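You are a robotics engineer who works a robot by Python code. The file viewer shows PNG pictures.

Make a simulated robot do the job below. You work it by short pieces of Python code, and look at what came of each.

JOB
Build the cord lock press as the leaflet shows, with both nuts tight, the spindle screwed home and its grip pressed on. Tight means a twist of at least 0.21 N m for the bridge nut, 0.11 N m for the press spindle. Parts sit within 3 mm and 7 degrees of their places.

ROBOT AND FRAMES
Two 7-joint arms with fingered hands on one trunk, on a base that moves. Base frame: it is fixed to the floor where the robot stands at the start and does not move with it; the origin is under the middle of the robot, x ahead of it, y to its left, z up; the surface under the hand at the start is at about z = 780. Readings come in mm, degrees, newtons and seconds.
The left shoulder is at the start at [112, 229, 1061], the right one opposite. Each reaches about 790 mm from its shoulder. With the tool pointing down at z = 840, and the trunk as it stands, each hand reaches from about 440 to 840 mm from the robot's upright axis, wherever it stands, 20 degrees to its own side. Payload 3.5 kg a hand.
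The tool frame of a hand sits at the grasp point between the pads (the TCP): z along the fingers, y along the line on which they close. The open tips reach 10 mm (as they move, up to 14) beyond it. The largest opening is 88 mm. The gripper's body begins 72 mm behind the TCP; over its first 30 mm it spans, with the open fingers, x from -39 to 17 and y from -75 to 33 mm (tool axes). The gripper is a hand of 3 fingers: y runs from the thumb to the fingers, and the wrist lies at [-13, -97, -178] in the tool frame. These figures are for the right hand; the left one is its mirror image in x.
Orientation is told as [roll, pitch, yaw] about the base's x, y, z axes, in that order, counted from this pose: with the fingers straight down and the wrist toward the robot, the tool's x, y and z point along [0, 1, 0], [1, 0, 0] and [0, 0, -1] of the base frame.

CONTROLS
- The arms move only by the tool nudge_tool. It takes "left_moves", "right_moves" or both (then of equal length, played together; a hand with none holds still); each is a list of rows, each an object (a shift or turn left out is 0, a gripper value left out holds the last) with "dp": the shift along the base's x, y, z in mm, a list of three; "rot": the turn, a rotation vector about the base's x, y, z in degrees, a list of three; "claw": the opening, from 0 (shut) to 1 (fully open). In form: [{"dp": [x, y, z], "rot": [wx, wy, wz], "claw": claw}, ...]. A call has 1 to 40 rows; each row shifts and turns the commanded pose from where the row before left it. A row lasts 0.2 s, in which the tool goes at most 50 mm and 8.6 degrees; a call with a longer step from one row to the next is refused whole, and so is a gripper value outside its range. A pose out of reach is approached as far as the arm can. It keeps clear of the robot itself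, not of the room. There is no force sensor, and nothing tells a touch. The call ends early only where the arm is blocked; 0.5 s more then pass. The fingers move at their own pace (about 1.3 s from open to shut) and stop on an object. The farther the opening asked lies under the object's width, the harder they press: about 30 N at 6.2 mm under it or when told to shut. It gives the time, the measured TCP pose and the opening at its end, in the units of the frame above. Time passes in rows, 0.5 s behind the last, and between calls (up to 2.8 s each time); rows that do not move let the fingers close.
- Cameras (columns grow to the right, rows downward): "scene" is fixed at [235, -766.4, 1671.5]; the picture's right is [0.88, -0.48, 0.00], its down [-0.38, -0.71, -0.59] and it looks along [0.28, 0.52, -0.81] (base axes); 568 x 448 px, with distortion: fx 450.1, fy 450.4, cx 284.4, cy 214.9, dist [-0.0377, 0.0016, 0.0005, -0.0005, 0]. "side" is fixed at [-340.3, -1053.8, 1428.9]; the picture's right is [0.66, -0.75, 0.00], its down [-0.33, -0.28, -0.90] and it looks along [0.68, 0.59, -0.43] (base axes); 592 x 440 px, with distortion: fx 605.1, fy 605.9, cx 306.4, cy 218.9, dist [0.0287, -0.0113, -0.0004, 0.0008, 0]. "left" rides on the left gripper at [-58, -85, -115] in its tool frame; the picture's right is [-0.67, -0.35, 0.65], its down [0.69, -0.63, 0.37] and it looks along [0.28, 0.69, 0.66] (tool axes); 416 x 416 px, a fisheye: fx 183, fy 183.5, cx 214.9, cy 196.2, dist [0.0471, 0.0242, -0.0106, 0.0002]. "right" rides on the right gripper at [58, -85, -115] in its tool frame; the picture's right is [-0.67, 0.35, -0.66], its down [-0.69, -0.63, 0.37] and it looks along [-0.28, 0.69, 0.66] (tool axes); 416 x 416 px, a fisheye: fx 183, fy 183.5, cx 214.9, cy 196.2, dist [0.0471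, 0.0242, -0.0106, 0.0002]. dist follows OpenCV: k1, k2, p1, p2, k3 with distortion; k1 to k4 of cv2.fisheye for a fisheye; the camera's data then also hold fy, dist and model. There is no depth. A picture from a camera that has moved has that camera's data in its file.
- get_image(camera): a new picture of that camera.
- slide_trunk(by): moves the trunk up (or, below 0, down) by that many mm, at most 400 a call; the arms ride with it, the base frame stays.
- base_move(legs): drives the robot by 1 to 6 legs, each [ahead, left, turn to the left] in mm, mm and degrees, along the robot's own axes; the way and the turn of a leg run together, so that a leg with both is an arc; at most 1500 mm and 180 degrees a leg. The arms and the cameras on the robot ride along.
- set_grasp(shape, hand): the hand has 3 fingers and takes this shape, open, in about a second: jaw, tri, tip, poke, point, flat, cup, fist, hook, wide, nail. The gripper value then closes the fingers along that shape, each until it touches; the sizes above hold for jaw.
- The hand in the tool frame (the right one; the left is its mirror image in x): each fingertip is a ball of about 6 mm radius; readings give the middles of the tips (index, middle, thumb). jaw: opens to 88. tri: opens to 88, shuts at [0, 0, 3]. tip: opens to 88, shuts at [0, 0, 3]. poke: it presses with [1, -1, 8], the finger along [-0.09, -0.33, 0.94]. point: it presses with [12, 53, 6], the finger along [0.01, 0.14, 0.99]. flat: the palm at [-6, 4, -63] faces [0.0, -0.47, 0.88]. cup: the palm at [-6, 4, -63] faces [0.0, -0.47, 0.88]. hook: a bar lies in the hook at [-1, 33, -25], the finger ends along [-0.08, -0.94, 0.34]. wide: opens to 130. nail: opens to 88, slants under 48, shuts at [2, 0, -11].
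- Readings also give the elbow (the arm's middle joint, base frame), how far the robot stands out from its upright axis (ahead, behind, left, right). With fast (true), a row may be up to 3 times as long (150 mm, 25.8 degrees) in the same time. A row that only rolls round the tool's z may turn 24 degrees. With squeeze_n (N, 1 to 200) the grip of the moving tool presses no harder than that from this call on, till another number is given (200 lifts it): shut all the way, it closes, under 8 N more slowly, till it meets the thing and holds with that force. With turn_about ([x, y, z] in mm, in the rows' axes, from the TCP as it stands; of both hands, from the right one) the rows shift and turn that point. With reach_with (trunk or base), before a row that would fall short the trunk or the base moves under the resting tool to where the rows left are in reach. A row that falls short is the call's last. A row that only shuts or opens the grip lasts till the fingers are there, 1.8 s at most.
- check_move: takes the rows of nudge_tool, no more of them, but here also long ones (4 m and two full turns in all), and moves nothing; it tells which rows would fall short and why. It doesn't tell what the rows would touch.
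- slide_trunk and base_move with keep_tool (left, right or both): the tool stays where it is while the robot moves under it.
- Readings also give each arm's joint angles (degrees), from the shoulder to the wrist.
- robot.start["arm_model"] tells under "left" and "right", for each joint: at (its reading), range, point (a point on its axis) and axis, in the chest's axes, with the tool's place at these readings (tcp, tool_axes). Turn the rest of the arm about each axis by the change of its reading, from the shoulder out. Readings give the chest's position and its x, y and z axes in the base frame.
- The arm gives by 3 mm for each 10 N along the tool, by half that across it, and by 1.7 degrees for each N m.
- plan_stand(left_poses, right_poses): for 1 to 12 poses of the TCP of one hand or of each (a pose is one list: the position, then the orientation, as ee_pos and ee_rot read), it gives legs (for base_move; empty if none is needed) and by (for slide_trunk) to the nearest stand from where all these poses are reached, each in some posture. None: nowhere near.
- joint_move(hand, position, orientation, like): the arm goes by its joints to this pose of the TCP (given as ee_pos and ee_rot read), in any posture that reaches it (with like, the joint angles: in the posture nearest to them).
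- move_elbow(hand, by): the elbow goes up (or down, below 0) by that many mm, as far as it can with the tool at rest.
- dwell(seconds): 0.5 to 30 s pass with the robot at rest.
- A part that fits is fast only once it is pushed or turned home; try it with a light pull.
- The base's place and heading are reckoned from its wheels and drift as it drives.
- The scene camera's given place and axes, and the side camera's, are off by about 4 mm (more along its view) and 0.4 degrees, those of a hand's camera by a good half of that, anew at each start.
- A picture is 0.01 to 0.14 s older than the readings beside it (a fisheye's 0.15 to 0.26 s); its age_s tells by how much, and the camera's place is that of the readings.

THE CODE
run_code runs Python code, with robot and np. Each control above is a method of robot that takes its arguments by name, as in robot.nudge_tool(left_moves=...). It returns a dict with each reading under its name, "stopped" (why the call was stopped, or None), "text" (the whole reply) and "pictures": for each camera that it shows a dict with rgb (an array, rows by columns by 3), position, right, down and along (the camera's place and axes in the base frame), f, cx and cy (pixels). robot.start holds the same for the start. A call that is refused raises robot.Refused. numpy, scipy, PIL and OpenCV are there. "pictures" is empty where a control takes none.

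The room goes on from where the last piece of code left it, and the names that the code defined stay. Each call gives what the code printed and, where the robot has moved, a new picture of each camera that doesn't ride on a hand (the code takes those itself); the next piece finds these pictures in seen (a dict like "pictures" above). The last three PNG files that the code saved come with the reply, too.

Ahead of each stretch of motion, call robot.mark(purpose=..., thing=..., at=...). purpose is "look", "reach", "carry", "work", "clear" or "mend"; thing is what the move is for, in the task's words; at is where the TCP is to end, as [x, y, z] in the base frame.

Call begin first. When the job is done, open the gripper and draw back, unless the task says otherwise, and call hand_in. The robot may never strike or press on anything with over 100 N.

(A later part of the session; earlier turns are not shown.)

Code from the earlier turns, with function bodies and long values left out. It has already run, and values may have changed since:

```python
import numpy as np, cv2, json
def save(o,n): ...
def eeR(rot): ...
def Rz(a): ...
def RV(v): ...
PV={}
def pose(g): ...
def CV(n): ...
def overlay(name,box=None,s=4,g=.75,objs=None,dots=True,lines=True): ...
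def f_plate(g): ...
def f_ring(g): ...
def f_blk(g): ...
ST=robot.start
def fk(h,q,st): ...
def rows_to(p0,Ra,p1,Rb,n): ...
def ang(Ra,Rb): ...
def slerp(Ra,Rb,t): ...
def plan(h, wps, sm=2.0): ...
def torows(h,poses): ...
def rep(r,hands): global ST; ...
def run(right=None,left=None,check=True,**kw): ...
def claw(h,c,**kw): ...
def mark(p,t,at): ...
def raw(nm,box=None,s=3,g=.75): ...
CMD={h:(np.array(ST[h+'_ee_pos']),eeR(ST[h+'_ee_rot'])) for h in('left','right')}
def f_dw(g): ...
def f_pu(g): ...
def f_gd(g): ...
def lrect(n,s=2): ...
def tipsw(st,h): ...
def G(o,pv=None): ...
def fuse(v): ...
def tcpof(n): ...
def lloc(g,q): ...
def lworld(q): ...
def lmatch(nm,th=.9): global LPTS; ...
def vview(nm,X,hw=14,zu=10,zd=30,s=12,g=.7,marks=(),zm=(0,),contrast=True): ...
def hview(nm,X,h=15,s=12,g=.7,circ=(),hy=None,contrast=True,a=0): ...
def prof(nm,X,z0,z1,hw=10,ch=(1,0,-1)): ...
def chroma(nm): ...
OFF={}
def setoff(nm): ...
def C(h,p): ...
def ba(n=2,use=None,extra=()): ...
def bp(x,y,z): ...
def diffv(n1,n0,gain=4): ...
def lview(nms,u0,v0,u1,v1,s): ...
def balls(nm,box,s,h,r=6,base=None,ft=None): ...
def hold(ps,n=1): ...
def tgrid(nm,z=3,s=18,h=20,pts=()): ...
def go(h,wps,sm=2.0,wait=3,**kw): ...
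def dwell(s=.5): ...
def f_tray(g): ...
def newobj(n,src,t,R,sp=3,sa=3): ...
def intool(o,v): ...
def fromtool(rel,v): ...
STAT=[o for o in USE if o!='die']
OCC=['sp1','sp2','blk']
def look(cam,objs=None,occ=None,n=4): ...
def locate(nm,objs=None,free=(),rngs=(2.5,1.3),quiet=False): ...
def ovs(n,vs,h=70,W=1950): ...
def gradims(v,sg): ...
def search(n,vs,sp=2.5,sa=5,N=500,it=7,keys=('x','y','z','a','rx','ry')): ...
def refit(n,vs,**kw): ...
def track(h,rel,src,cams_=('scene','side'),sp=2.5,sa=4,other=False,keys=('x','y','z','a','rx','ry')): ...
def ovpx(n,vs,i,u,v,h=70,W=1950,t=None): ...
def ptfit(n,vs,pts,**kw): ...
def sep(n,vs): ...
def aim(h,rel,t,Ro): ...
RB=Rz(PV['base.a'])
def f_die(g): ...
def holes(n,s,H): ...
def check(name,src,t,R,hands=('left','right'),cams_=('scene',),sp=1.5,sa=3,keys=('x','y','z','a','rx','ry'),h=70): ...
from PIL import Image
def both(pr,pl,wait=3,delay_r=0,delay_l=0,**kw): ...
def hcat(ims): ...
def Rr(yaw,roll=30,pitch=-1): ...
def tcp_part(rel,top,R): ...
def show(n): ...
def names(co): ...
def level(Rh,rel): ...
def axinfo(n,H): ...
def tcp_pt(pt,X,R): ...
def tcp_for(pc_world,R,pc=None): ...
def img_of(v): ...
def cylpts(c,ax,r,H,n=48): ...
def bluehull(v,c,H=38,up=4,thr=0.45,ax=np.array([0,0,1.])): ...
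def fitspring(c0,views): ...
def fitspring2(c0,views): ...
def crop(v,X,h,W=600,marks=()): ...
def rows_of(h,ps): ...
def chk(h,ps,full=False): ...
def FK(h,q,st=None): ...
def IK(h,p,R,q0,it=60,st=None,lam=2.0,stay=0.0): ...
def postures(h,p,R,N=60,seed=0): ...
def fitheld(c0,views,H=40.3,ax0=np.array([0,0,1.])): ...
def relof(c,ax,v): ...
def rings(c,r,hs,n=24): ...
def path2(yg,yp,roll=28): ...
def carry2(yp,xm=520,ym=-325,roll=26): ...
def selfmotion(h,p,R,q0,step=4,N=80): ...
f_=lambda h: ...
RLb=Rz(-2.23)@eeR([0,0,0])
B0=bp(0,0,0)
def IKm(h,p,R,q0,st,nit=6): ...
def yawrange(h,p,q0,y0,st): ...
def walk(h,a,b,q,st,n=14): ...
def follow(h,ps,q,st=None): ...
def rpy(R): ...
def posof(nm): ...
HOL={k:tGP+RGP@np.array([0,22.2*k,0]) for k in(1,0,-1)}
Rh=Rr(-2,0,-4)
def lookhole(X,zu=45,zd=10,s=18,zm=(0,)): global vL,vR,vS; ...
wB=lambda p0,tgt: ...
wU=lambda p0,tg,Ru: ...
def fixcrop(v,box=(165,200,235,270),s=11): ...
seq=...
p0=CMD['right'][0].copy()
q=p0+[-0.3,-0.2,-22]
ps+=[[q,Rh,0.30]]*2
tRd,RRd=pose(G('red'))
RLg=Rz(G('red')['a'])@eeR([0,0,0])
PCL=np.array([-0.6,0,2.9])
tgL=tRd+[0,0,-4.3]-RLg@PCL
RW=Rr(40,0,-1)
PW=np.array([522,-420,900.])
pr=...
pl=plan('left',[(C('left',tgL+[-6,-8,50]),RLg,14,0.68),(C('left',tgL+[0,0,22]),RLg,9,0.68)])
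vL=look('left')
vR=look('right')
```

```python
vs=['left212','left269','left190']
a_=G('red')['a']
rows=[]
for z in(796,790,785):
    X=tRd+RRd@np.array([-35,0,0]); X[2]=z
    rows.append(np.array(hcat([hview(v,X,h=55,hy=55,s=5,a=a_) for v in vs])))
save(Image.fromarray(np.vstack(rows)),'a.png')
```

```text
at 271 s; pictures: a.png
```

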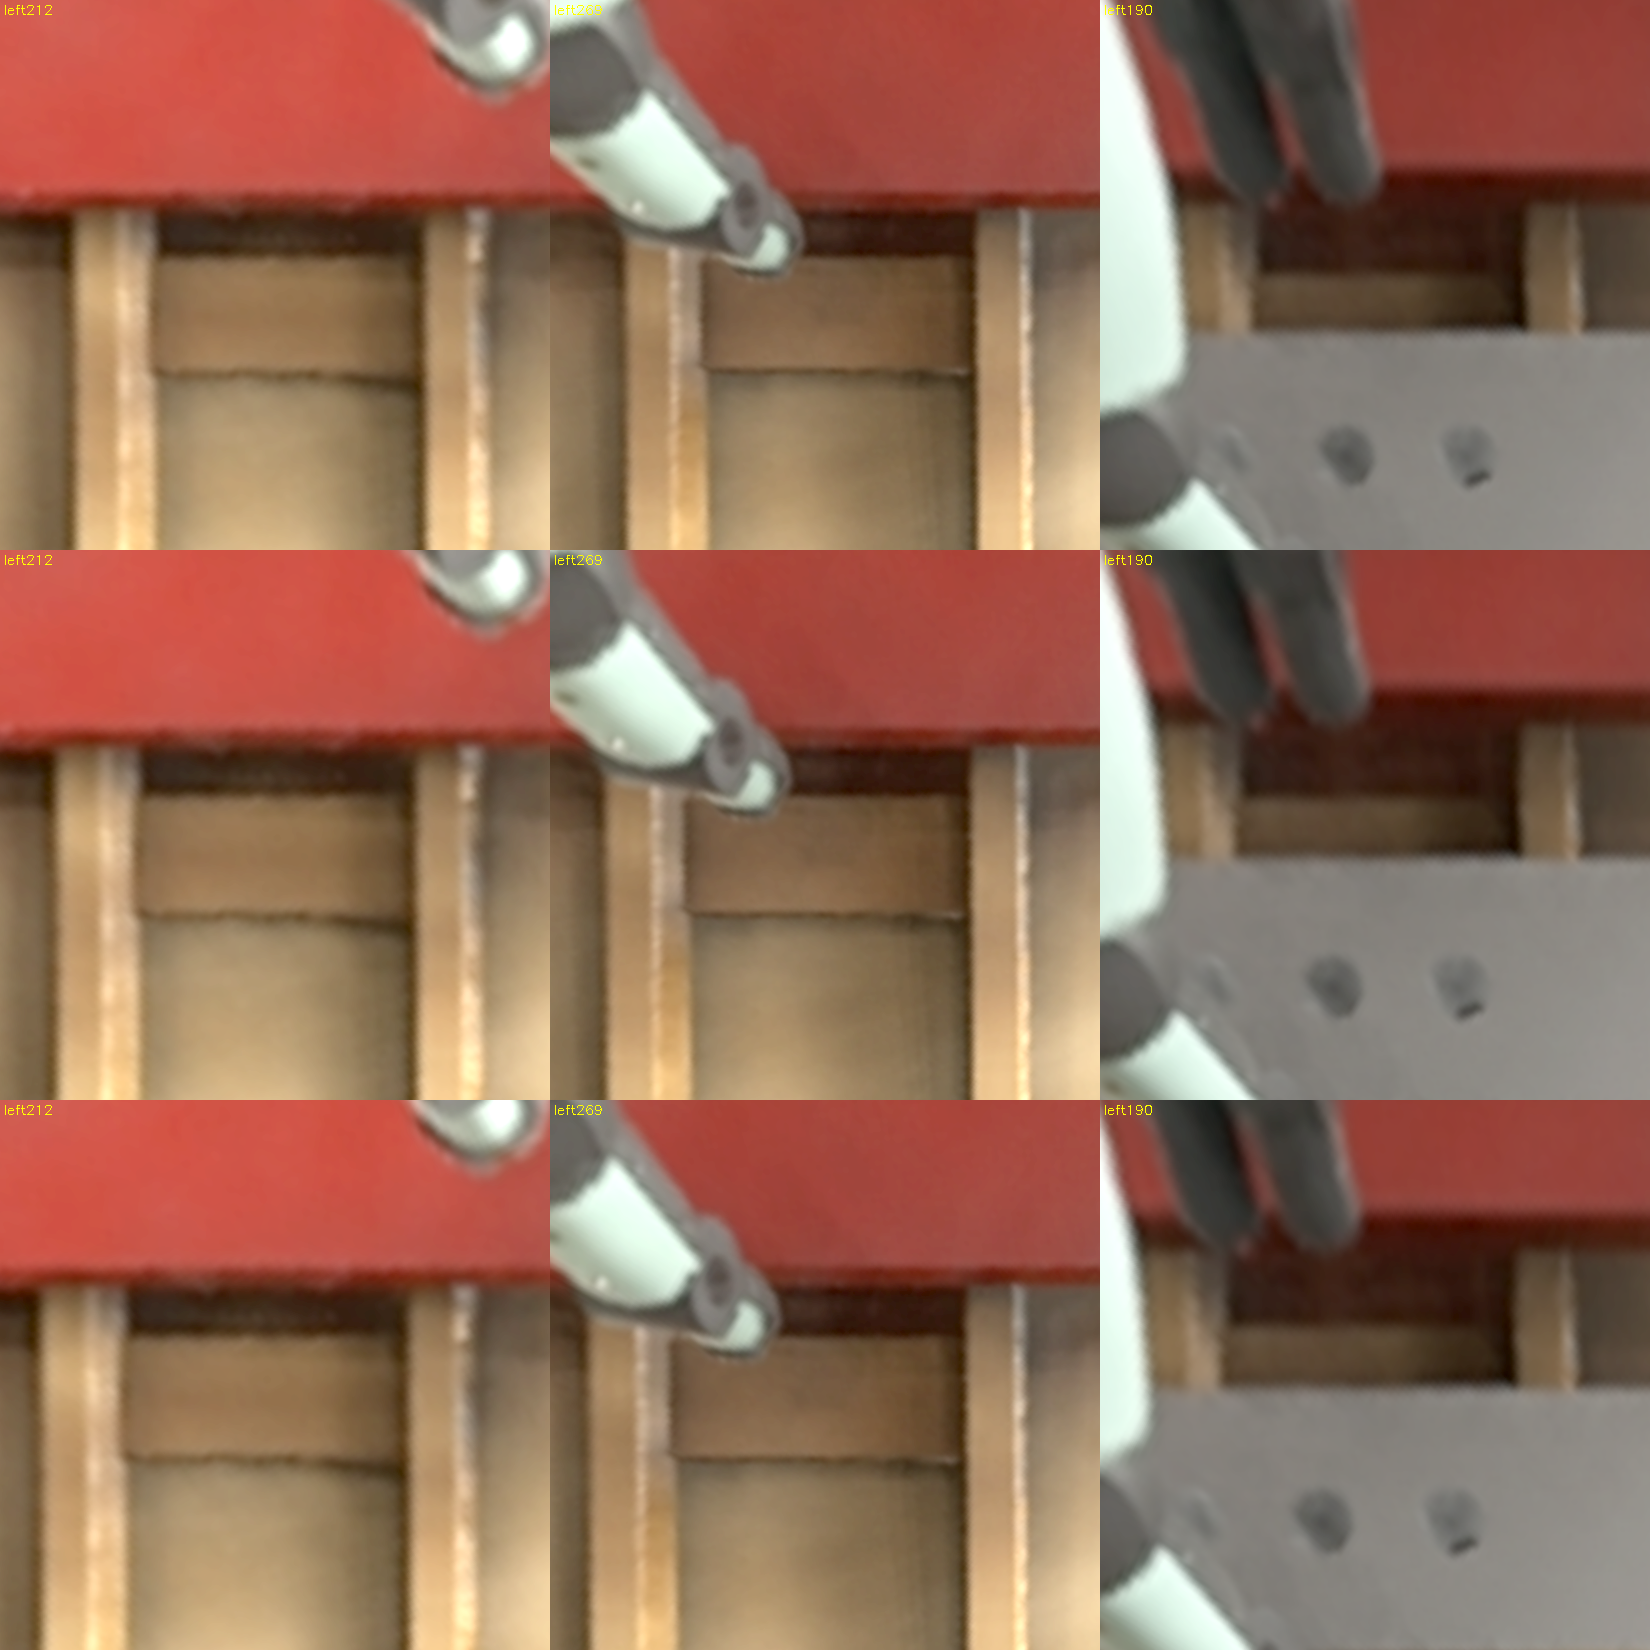

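```python
tRd,RRd=pose(G('red')); PCL=np.array([-0.6,0.5,3.0]); tgL=tRd+[0,0,-4.3]-RLg@PCL
r=go('left',[(C('left',tgL)-[0.8,0.7,0.3],RLg,6,0.68)],sm=1)
vL=look('left'); locate(vL); print('want',tgL); print(intool('red',vL)[0],ST['left_joint angles'])
p0=CMD['left'][0].copy()
wG=[(p0+[0,0,12],RLg,6),(p0+[-4,-3,60],RLg,20),(np.array([540,8,976.]),Rz(-10)@eeR([0,0,0]),32),(C('left',B0+[0,20,174]),RLb,30),(C('left',B0+[0,0,158]),RLb,9)]
ps=plan('left',wG+[(B0+[0,0,90],RLb,20)]); print(len(ps),chk('left',ps))
```

```text
t 273.1 left [609.7, 66.8, 801.4] [-0.1, 0.1, -20.6] err [-1.41  0.26  1.77] [-0.06  0.13  0.03] w 61.1 [[-5.3, 36.0, 3.6], [8.6, 36.4, 4.2], [0.3, -36.6, 2.9]]
{'left271': (160, 0.14)}
left271 res [ 0.33  0.11  1.39  0.05 -0.01  0.  ] true [610.06  67.49 802.51] off [-1.05  0.94  2.88] [-0.07  0.11 -0.01]
want [610.44  68.14 802.82]
[ 0.14  0.62 -1.61] [71.7, 40.4, -46.9, 98.5, 70.0, -90.9, 69.4]
24 every row is in reach
at 273 s; pictures: scene, side
```

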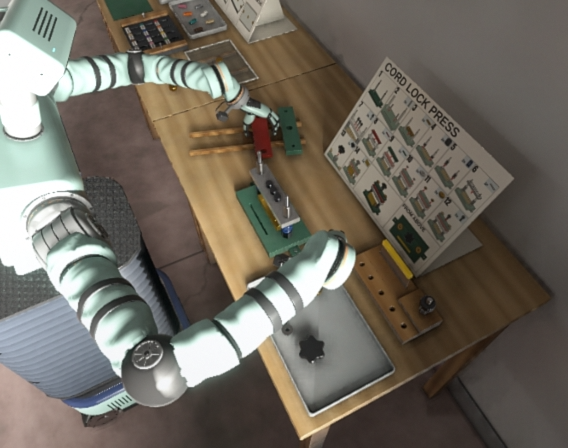

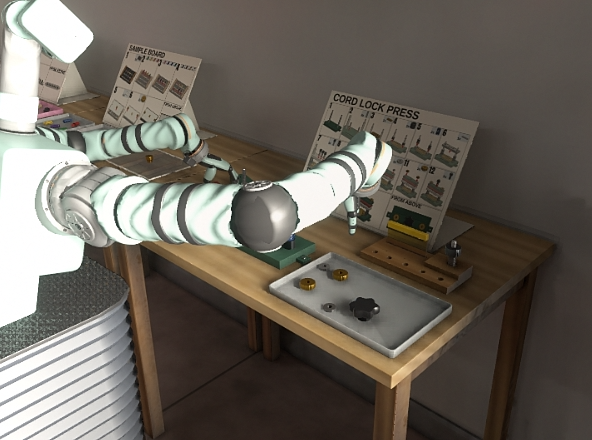

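```python
p=p0+RLg@np.array([0.35,0,0])
r=run(left=[[p,RLg,0.56],[p,RLg,0.2],[p,RLg,0.2]],squeeze_n=14)
vL=look('left'); locate(vL,free=['red.x','red.y','red.a']); show('red'); relG=intool('red',vL); print(relG[0])
STAT.remove('red')
tips=np.array(ST['left_fingertips']); d=tips[0][1]-tips[2][1]; 
save(overlay(vL,box=(150,100,380,330),s=5),'b.png')
assert 46<d<56
mark('carry','red plate onto the posts',B0+[0,0,93])
OFF['left']=(np.array([-0.7,1.0,1.5]),OFF['left'][1])
r=go('left',[(p+[0,0,12],RLg,6),(p+[-4,-3,60],RLg,20),(np.array([540,8,976.]),Rz(-10)@eeR([0,0,0]),32),(C('left',B0+[0,20,174]),RLb,30),(C('left',B0+[0,0,160]),RLb,9)])
n_,vs_,rel=track('left',relG,'red',cams_=('scene','side'),other=True)
holes(n_,69.8,8)
save(ovs(n_,vs_,h=110),'a.png')
```

```text
t 274.9 left [609.8, 66.9, 801.2] [0.0, 0.1, -20.6] err [-1.44  0.03  1.57] [0.04 0.09 0.03] w 37.3 [[-5.4, 24.9, 3.8], [9.3, 24.7, 2.9], [0.3, -26.3, 3.3]]
{'left272': (153, 0.15)}
left272 res [ 0.24  0.1   1.23  0.01  0.01 -0.  ] true [610.13  67.6  802.22] off [-1.1   0.73  2.59] [-0.05  0.12 -0.01]
red {'x': 610.2, 'y': 67.53, 'z': 804.12, 'a': -20.38}
[-0.04  0.08 -1.9 ]
t 280.1 left [516.3, -194.1, 964.4] [0.1, 0.1, -2.3] err [ 0.01 -0.73  2.02] [ 0.1   0.1  -0.07] w 17.9 [[-4.6, 12.0, 2.5], [9.4, 15.6, 3.1], [-0.2, -9.6, 0.6]]
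{'left273': (358, 0.15)}
left273 res [ 0.37  0.98 -0.3  -0.05 -0.1  -0.01] true [ 515.93 -193.06  964.2 ] off [-0.36  0.31  1.82] [-0.01 -0.   -0.03]
{'right276': (486, 0.27)}
right276 res [ 0.21  0.12 -0.44  0.02 -0.15 -0.14] true [ 523.61 -419.49  896.93] off [ 1.61  0.51 -3.07] [ 0.07  0.05 -0.04]
{'left273': (29, 0.44), 'scene274': (32, 0.6), 'side275': (15, 0.4), 'right276': (47, 0.47)}
red_273 {'x': 523.9, 'y': -195.14, 'z': 969.88, 'a': -3.38, 'rx': -3.1, 'ry': 12.67}
in tool [-1.76  8.04 -5.68] [12.7  -2.97  1.12] {'left273': 29, 'scene274': 32, 'side275': 15, 'right276': 47}
holes [  7.63  -2.94 154.47] [  5.66  -2.73 161.95] yaw -1.15
at 280 s; pictures: scene, side, b.png, a.png
```

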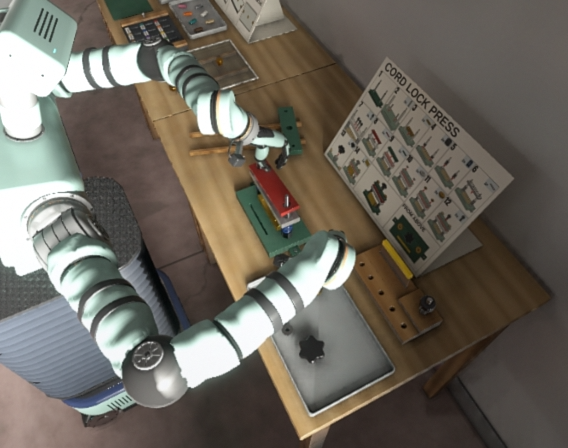

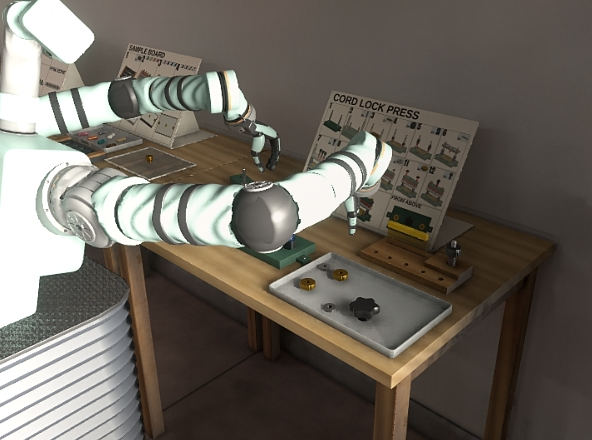

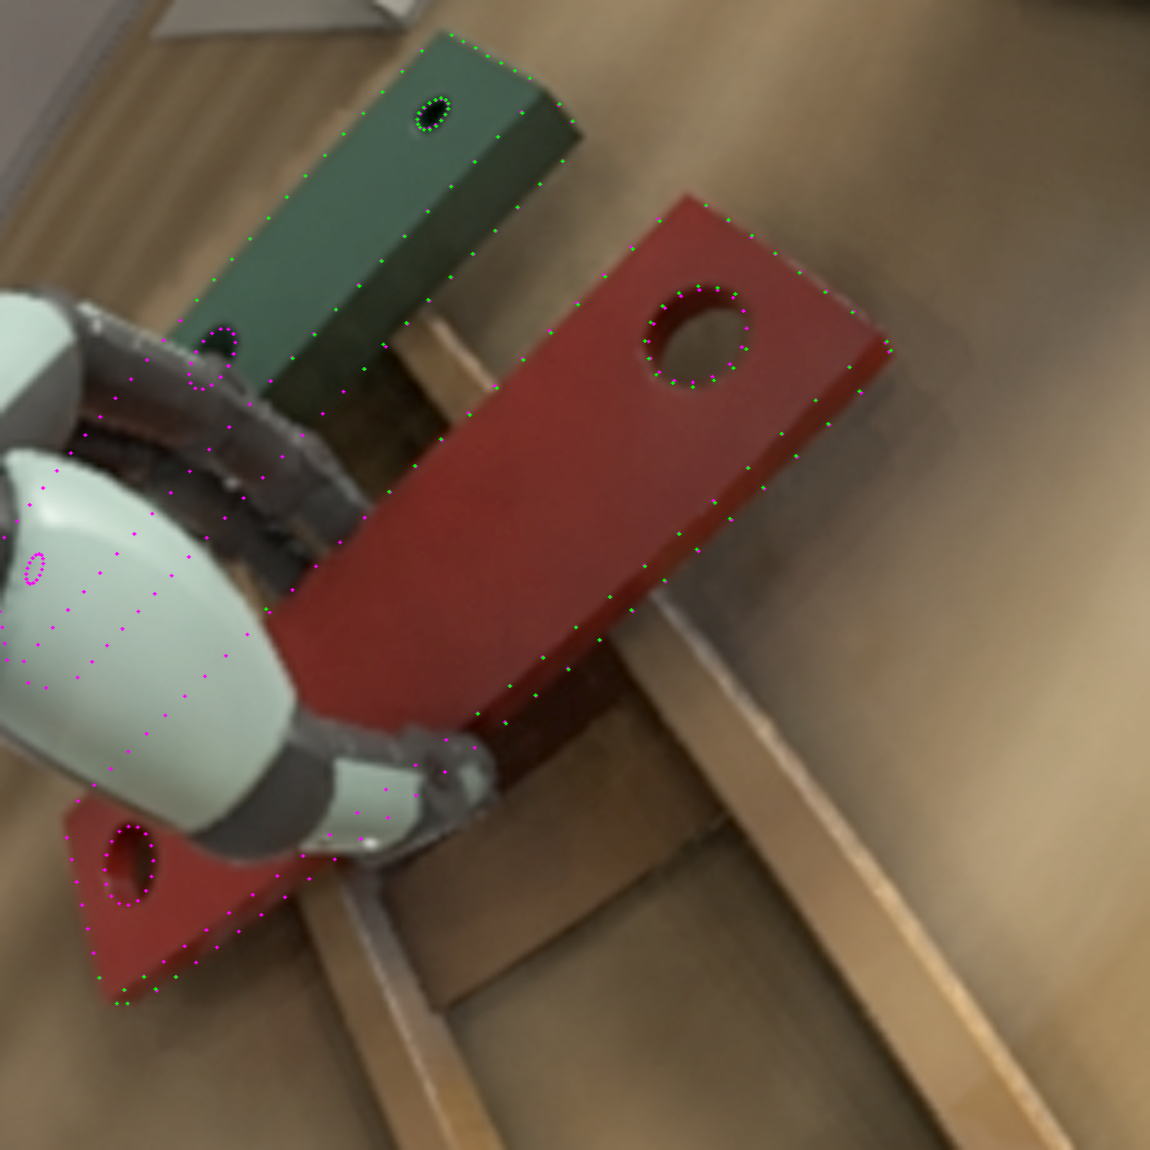

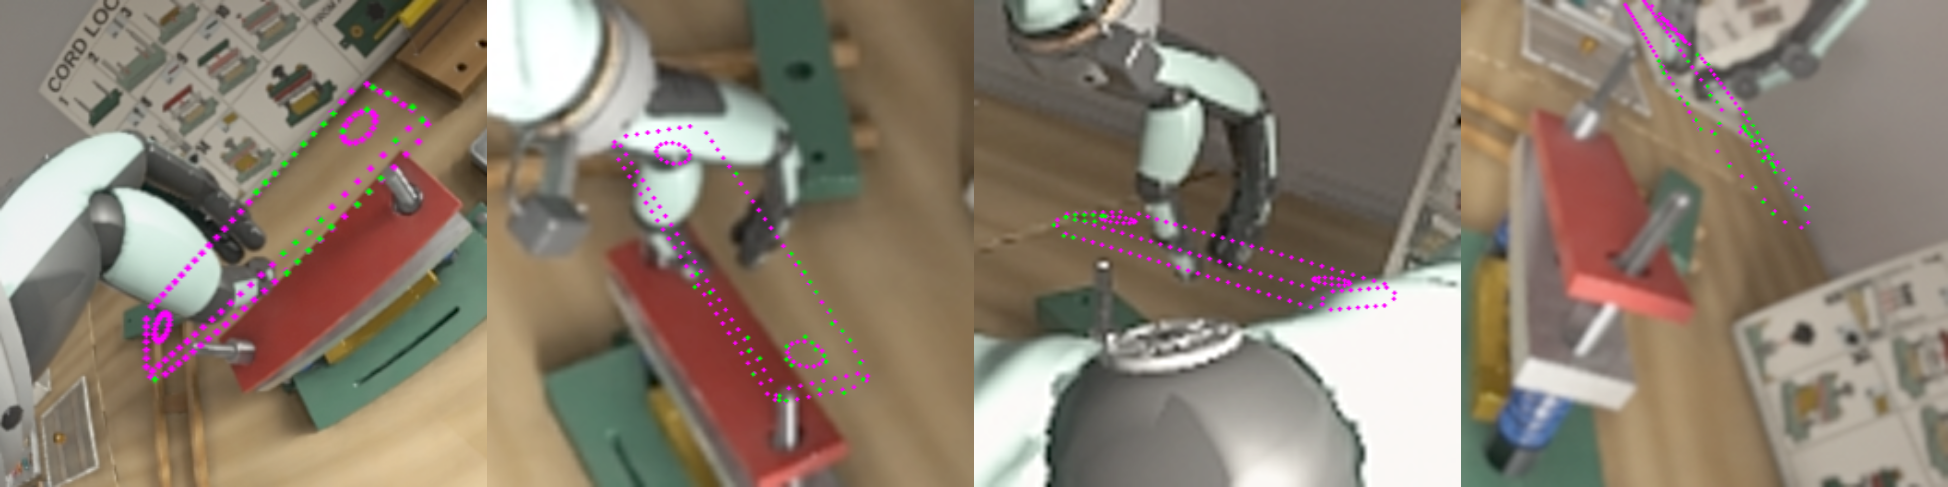

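```python
R_=RB@RV([-7,0,0])
vs_=check('redP','red',B0+[0,0,108],R_,sp=4,sa=5,h=110)
holes('redP',69.8,8)
vR=[v for v in vs_ if v.startswith('right')][0]; vL=[v for v in vs_ if v.startswith('left')][0]
save(hcat([crop(vR,B0+[0,-30,105],70,W=900),crop(vL,B0+[0,0,100],105,W=900)]),'b.png')
```

```text
{'left277': (371, 0.16)}
left277 res [ 0.37  0.97 -0.29 -0.05 -0.1  -0.01] true [ 515.93 -193.07  964.21] off [-0.36  0.3   1.84] [-0.   -0.   -0.03]
{'right278': (482, 0.25)}
right278 res [ 0.23  0.12 -0.45  0.03 -0.15 -0.14] true [ 523.63 -419.5   896.93] off [ 1.63  0.5  -3.07] [ 0.08  0.05 -0.03]
{'left277': (76, 0.19), 'right278': (115, 0.16), 'scene279': (93, 0.25)}
redP {'x': 515.12, 'y': -192.08, 'z': 907.09, 'a': -1.97, 'rx': -6.98, 'ry': -4.24}
in tool [ 0.96 -0.85 57.12] [-4.25 -6.97 -0.29] {'left277': 76, 'right278': 115, 'scene279': 93}
in base frame [ -0.49   0.27 103.22]
holes [ 0.1  -1.21 86.82] [  0.11  -0.18 103.78] yaw 0.26
at 280 s; pictures: a.png, b.png
```

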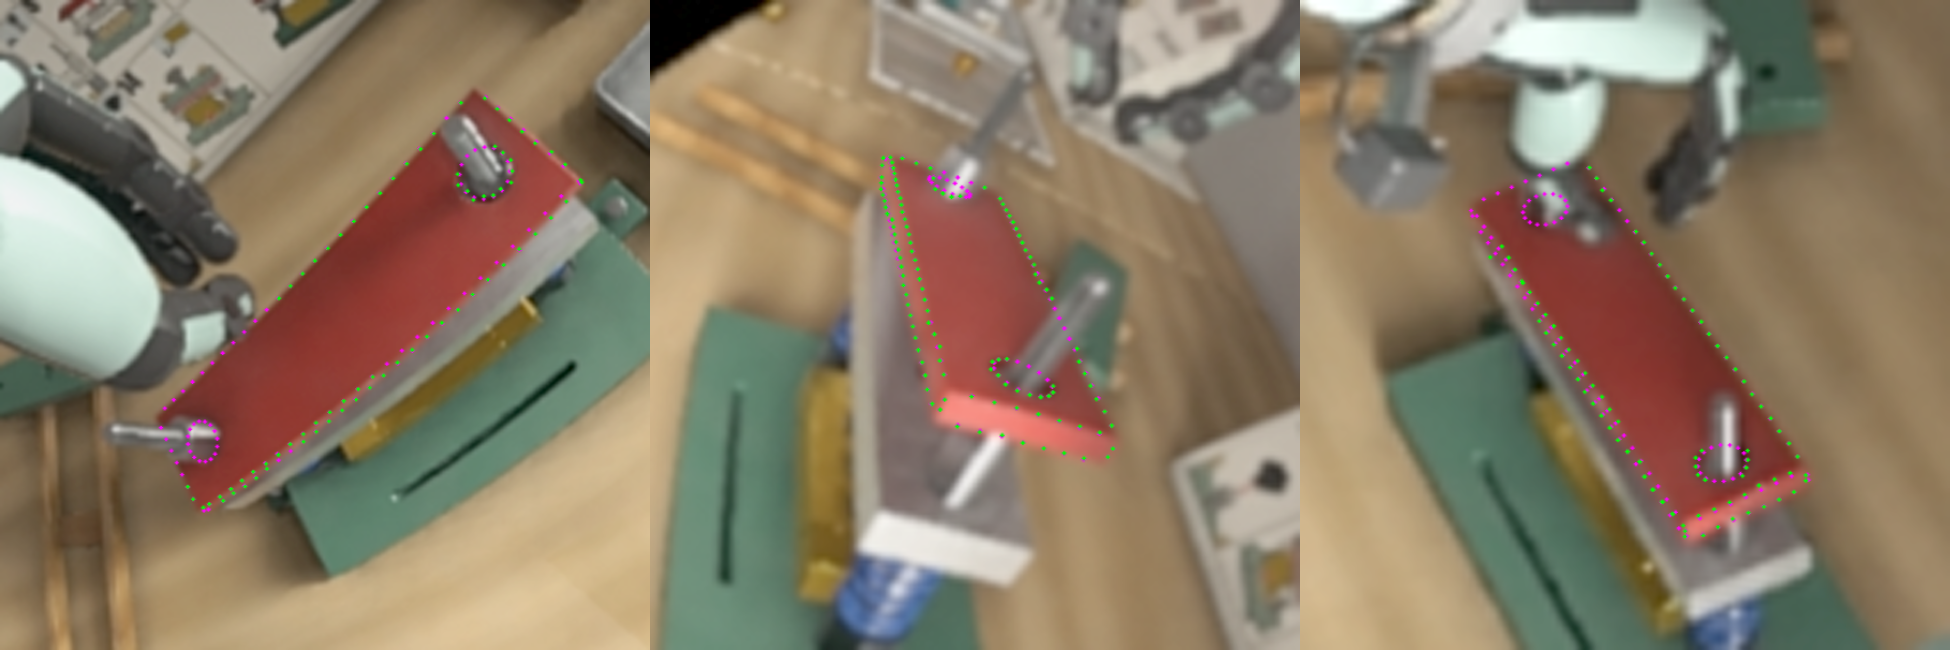

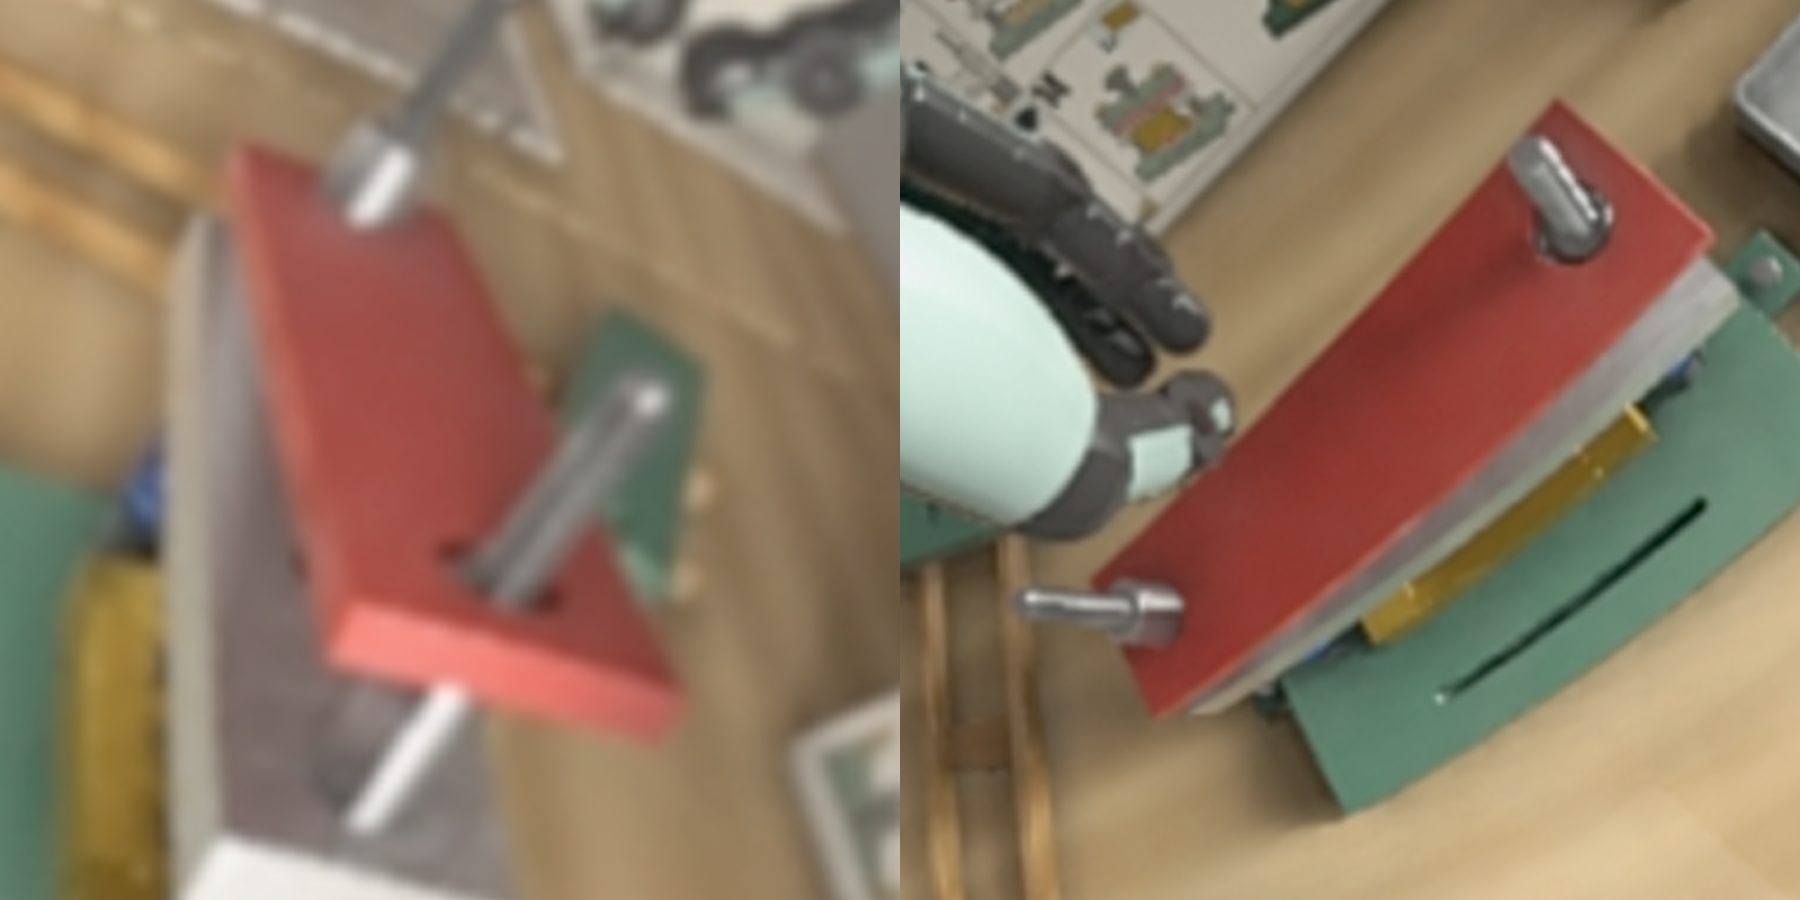

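```python
X=bp(-1.5,-38,0)
mark('mend','red plate',X+[0,0,104])
tg=lambda z: C('left',np.array([X[0],X[1],z]))
r=go('left',[(tg(935.),RLb,14),(tg(922.),RLb,6),(tg(911.),RLb,2.5)],sm=1)
t_,R_=pose(G('redP'))
vs_=check('redP','red',B0+[0,0,97],RB,sp=4,sa=5,h=110)
holes('redP',69.8,8)
```

```text
left hand would fall short: row 4 (row 4: the arm would meet the robot's body; short by 9.0 mm and 0.0 degrees; another posture of the arm reaches the last pose; with reach_with the robot looks for a place from which the rows are in reach)
left fingertips at the last pose, as now bent (base frame): [[524.0, -236.0, 909.0], [527.0, -222.0, 908.0], [502.0, -230.0, 910.0]]
Traceback (most recent call last):
  File "code151", line 5, in <module>
    r=go('left',[(tg(935.),RLb,14),(tg(922.),RLb,6),(tg(911.),RLb,2.5)],sm=1)
  File "code40", line 2, in go
    def go(h,wps,sm=2.0,wait=3,**kw): return run(**{h:hold(plan(h,wps,sm),wait)},**kw)
                                             ~~~^^^^^^^^^^^^^^^^^^^^^^^^^^^^^^^^^^^^^^
RuntimeError: short
at 280 s; pictures: scene, side
```

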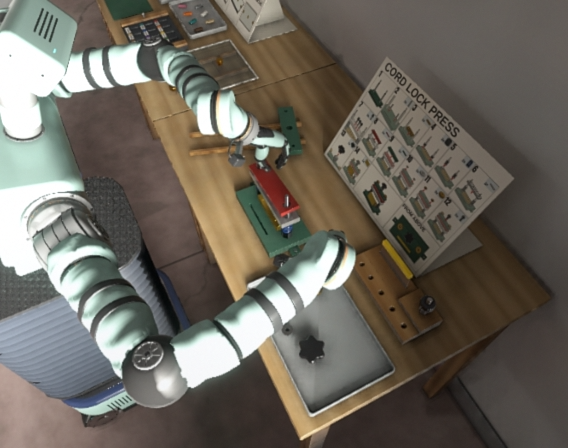

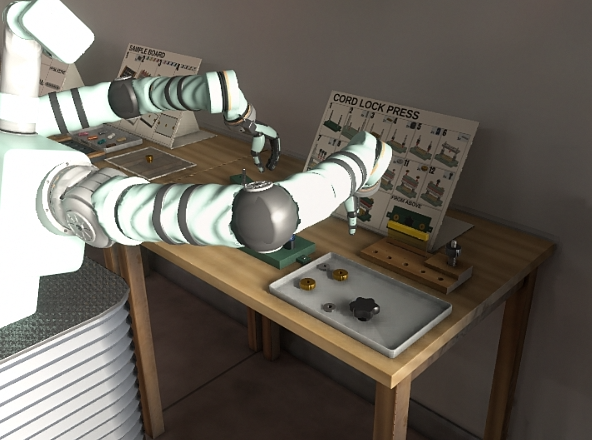

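```python
Rpz=Rz(-22)@eeR([0,0,0]); X=bp(-3.5,-33,0)
w=[(tg(935.),Rpz,14),(tg(922.),Rpz,6),(tg(911.),Rpz,2.5)]
print(chk('left',plan('left',w,sm=1)))
r=go('left',w,sm=1)
vs_=check('redP','red',B0+[0,0,97],RB,sp=4,sa=5,h=110)
holes('redP',69.8,8)
```

```text
every row is in reach
t 283.4 left [512.0, -224.6, 920.2] [-0.3, -1.0, -21.7] err [ 0.83  0.91 11.04] [-0.65 -0.82  0.3 ] w 13.6 [[-4.7, 13.1, 3.3], [9.7, 15.8, 4.9], [0.0, -15.7, 3.9]]
{'left280': (523, 0.16)}
left280 res [ 0.6   0.58 -1.66  0.01  0.16  0.08] true [ 511.99 -224.2   918.39] off [0.82 1.31 9.23] [-0.67 -0.66  0.34]
{'right281': (463, 0.26)}
right281 res [ 0.11  0.64  0.09  0.06 -0.19 -0.15] true [ 522.77 -418.76  897.67] off [ 0.77  1.24 -2.33] [ 0.02 -0.01 -0.04]
{'left280': (68, 0.16), 'right281': (85, 0.19), 'scene282': (55, 0.17)}
redP {'x': 516.04, 'y': -191.76, 'z': 906.83, 'a': -2.47, 'rx': -6.91, 'ry': 2.55}
in tool [31.71 -8.38 11.24] [  2.16  -6.76 -19.22] {'left280': 68, 'right281': 85, 'scene282': 55}
in base frame [  0.43   0.63 102.95]
holes [ 0.17 -0.84 86.62] [ -0.04   0.17 103.41] yaw -0.24
at 283 s; pictures: scene, side, a.png
```

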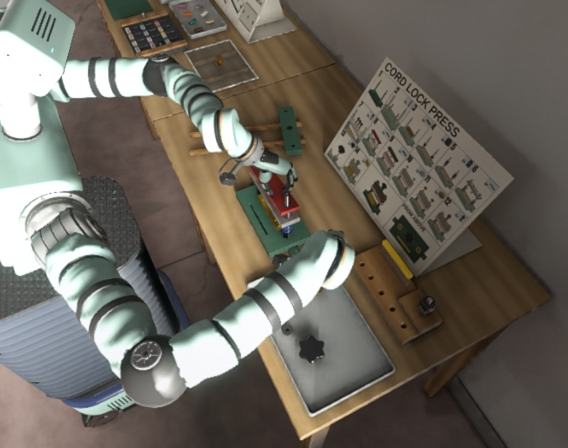

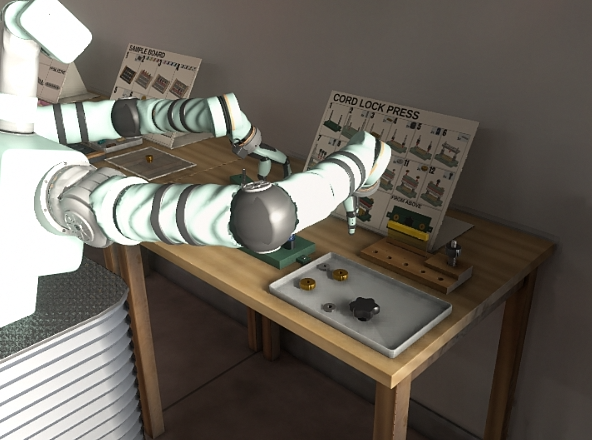

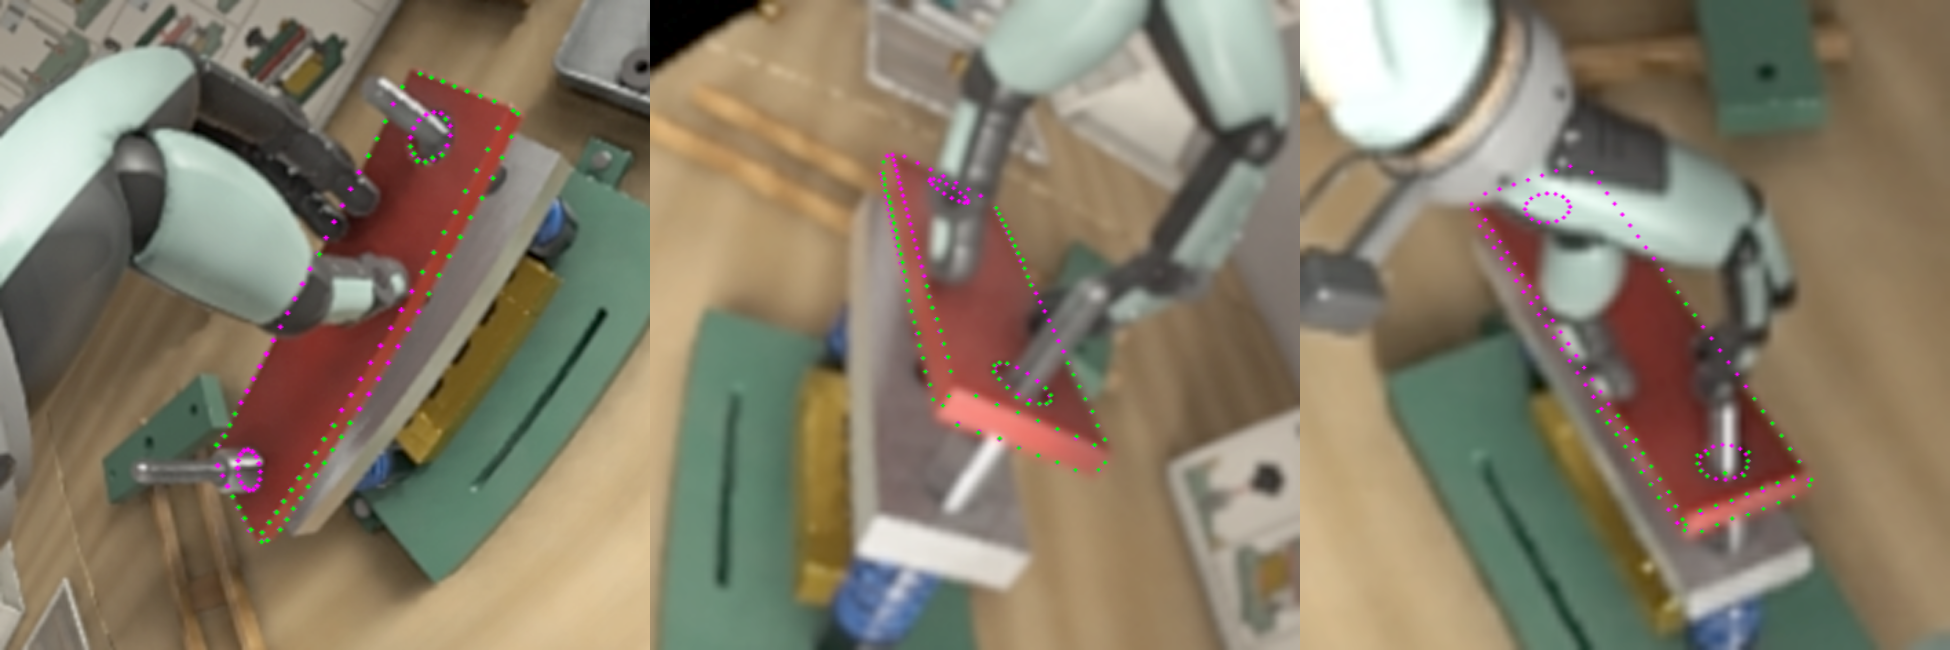

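```python
tP,RP=pose(G('redP'))
Xg=tP+RP@np.array([0,38,-5.0]); print(Xg)
Rg=Rz(-2.3)@RV([-5,0,0])@eeR([0,0,0])
OFF['left']=(np.array([-0.7,1.0,1.8]),np.eye(3))
tgL=Xg-Rg@np.array([1.0,0.3,3.0])
p0=CMD['left'][0].copy()
w=[(p0+[0,0,14],Rpz,7,0.2),(C('left',tgL+[0,-30,32]),Rz(-10)@eeR([0,0,0]),12,0.68),(C('left',tgL+[0,0,22]),Rg,10,0.68),(C('left',tgL),Rg,5,0.68)]
r=go('left',w,sm=1)
vs_=check('redP','red',tP,RP,sp=2,sa=3,h=110)
holes('redP',69.8,8)
vL=[v for v in vs_ if v.startswith('left')][0]; t,Rt=tcpof(vL); tP,RP=pose(G('redP')); print('grip pt in tool',Rt.T@(tP+RP@np.array([0,38,-4.0])-t))
```

```text
[ 517.32 -154.66  897.3 ]
t 287.0 left [517.7, -155.8, 899.9] [-4.7, 0.1, -2.2] err [0.01 0.58 1.32] [0.3  0.09 0.1 ] w 58.2 [[-5.2, 34.8, 2.8], [9.5, 34.6, 2.6], [0.1, -36.0, 2.3]]
{'left283': (315, 0.11)}
left283 res [-0.22  0.41 -0.28 -0.04  0.01 -0.02] true [ 516.86 -155.88  899.99] off [-0.83  0.5   1.42] [0.12 0.06 0.08]
{'right284': (472, 0.24)}
right284 res [-0.98  0.4  -0.76  0.07 -0.14 -0.11] true [ 523.6  -419.31  897.58] off [ 1.6   0.69 -2.42] [ 0.05  0.03 -0.04]
{'left283': (76, 0.25), 'right284': (100, 0.28), 'scene285': (103, 0.23)}
redP {'x': 515.52, 'y': -191.65, 'z': 906.81, 'a': -2.41, 'rx': -6.99, 'ry': -2.2}
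in tool [-36.24   0.04  -3.75] [-2.24 -2.11  0.29] {'left283': 76, 'right284': 100, 'scene285': 103}
in base frame [ -0.1    0.71 102.94]
holes [ 0.58 -0.78 86.51] [ -0.17   0.26 103.49] yaw -0.17
grip pt in tool [1.58 0.41 1.64]
at 287 s; pictures: scene, side, a.png
```

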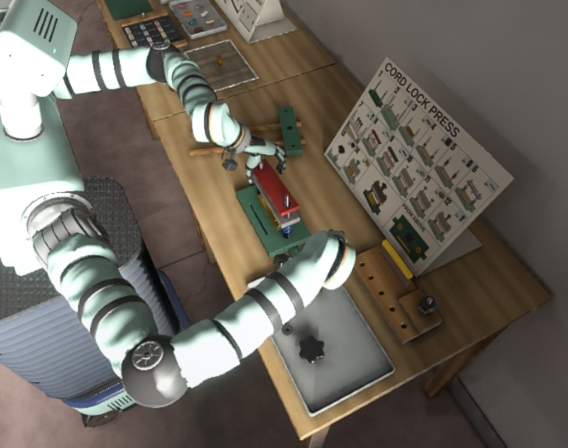

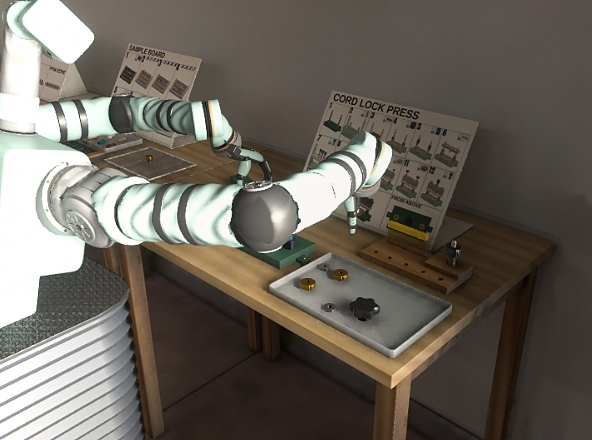

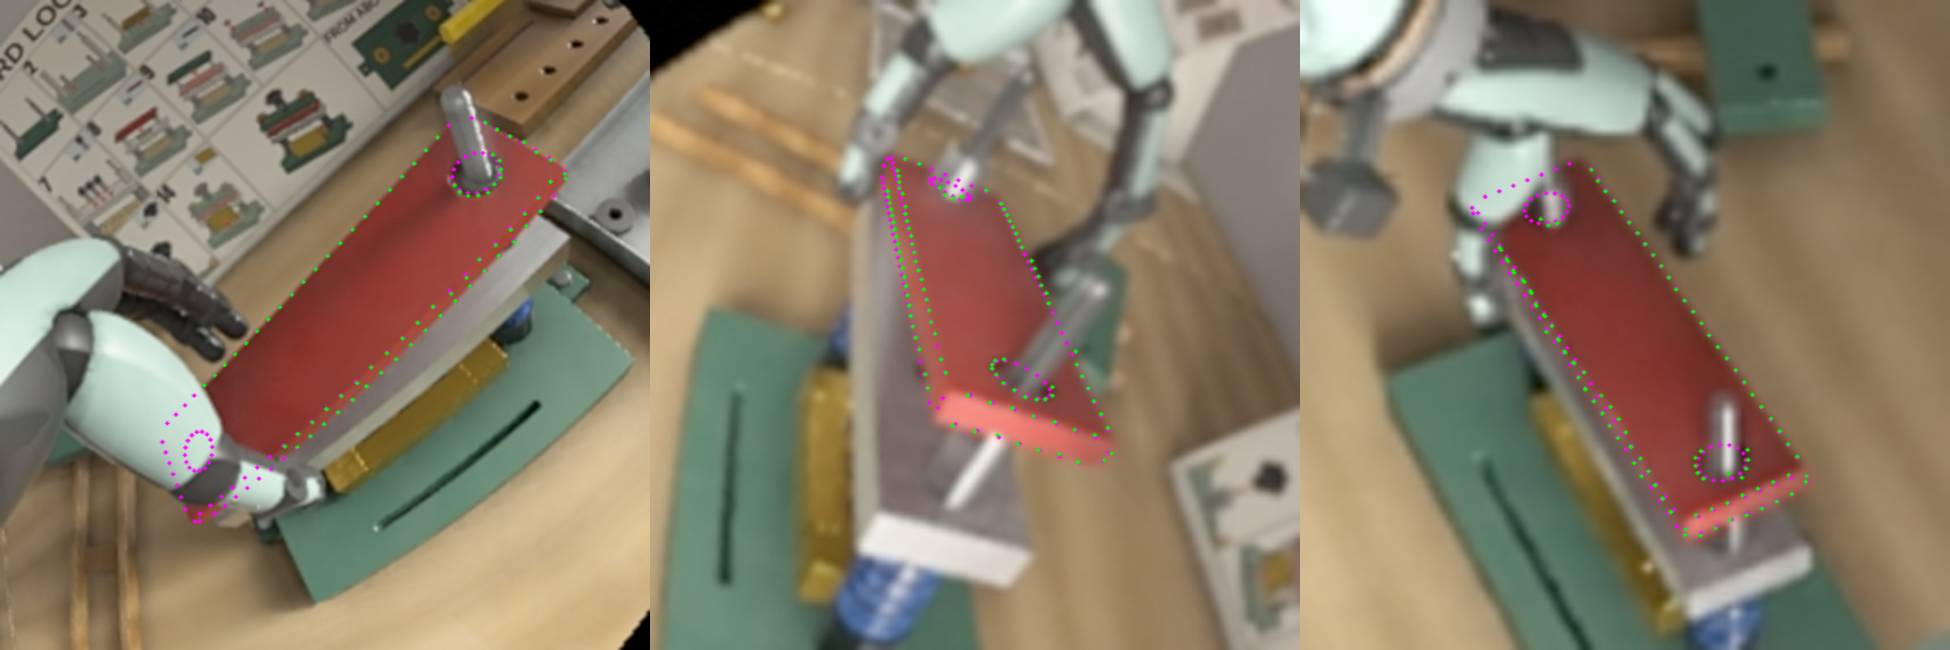

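```python
import inspect
vs=check('redP','red',*pose(G('redP')),sp=1.5,sa=3)
holes('redP',69.8,8)
show('redP')
vL=vs[0]; vR=vs[1]
print(tcpof(vL))
save(hcat([cv2.resize(CV(v)['rgb'],None,fx=2,fy=2,interpolation=cv2.INTER_CUBIC) for v in vs[:2]]),'b.png')
```

```text
{'left286': (316, 0.11)}
left286 res [-0.22  0.41 -0.29 -0.05  0.01 -0.02] true [ 516.86 -155.89  899.98] off [-0.83  0.49  1.4 ] [0.12 0.06 0.08]
{'right287': (467, 0.24)}
right287 res [-0.98  0.42 -0.75  0.07 -0.14 -0.12] true [ 523.6  -419.29  897.59] off [ 1.6   0.71 -2.41] [ 0.05  0.03 -0.05]
{'left286': (71, 0.3), 'right287': (90, 0.36), 'scene288': (102, 0.22)}
redP {'x': 515.51, 'y': -191.56, 'z': 906.69, 'a': -2.5, 'rx': -7.04, 'ry': -2.64}
in tool [-36.14   0.03  -3.65] [-2.67 -2.17  0.4 ] {'left286': 71, 'right287': 90, 'scene288': 102}
in base frame [ -0.11   0.8  102.81]
holes [ 0.78 -0.71 86.33] [ -0.27   0.35 103.43] yaw -0.27
redP {'x': 515.51, 'y': -191.56, 'z': 906.69, 'a': -2.5, 'rx': -7.04, 'ry': -2.64}
(array([ 516.86, -155.89,  899.98]), array([[ 0.04,  1.  , -0.  ],
       [ 1.  , -0.04, -0.08],
       [-0.09, -0.  , -1.  ]]))
at 287 s; pictures: a.png, b.png
```

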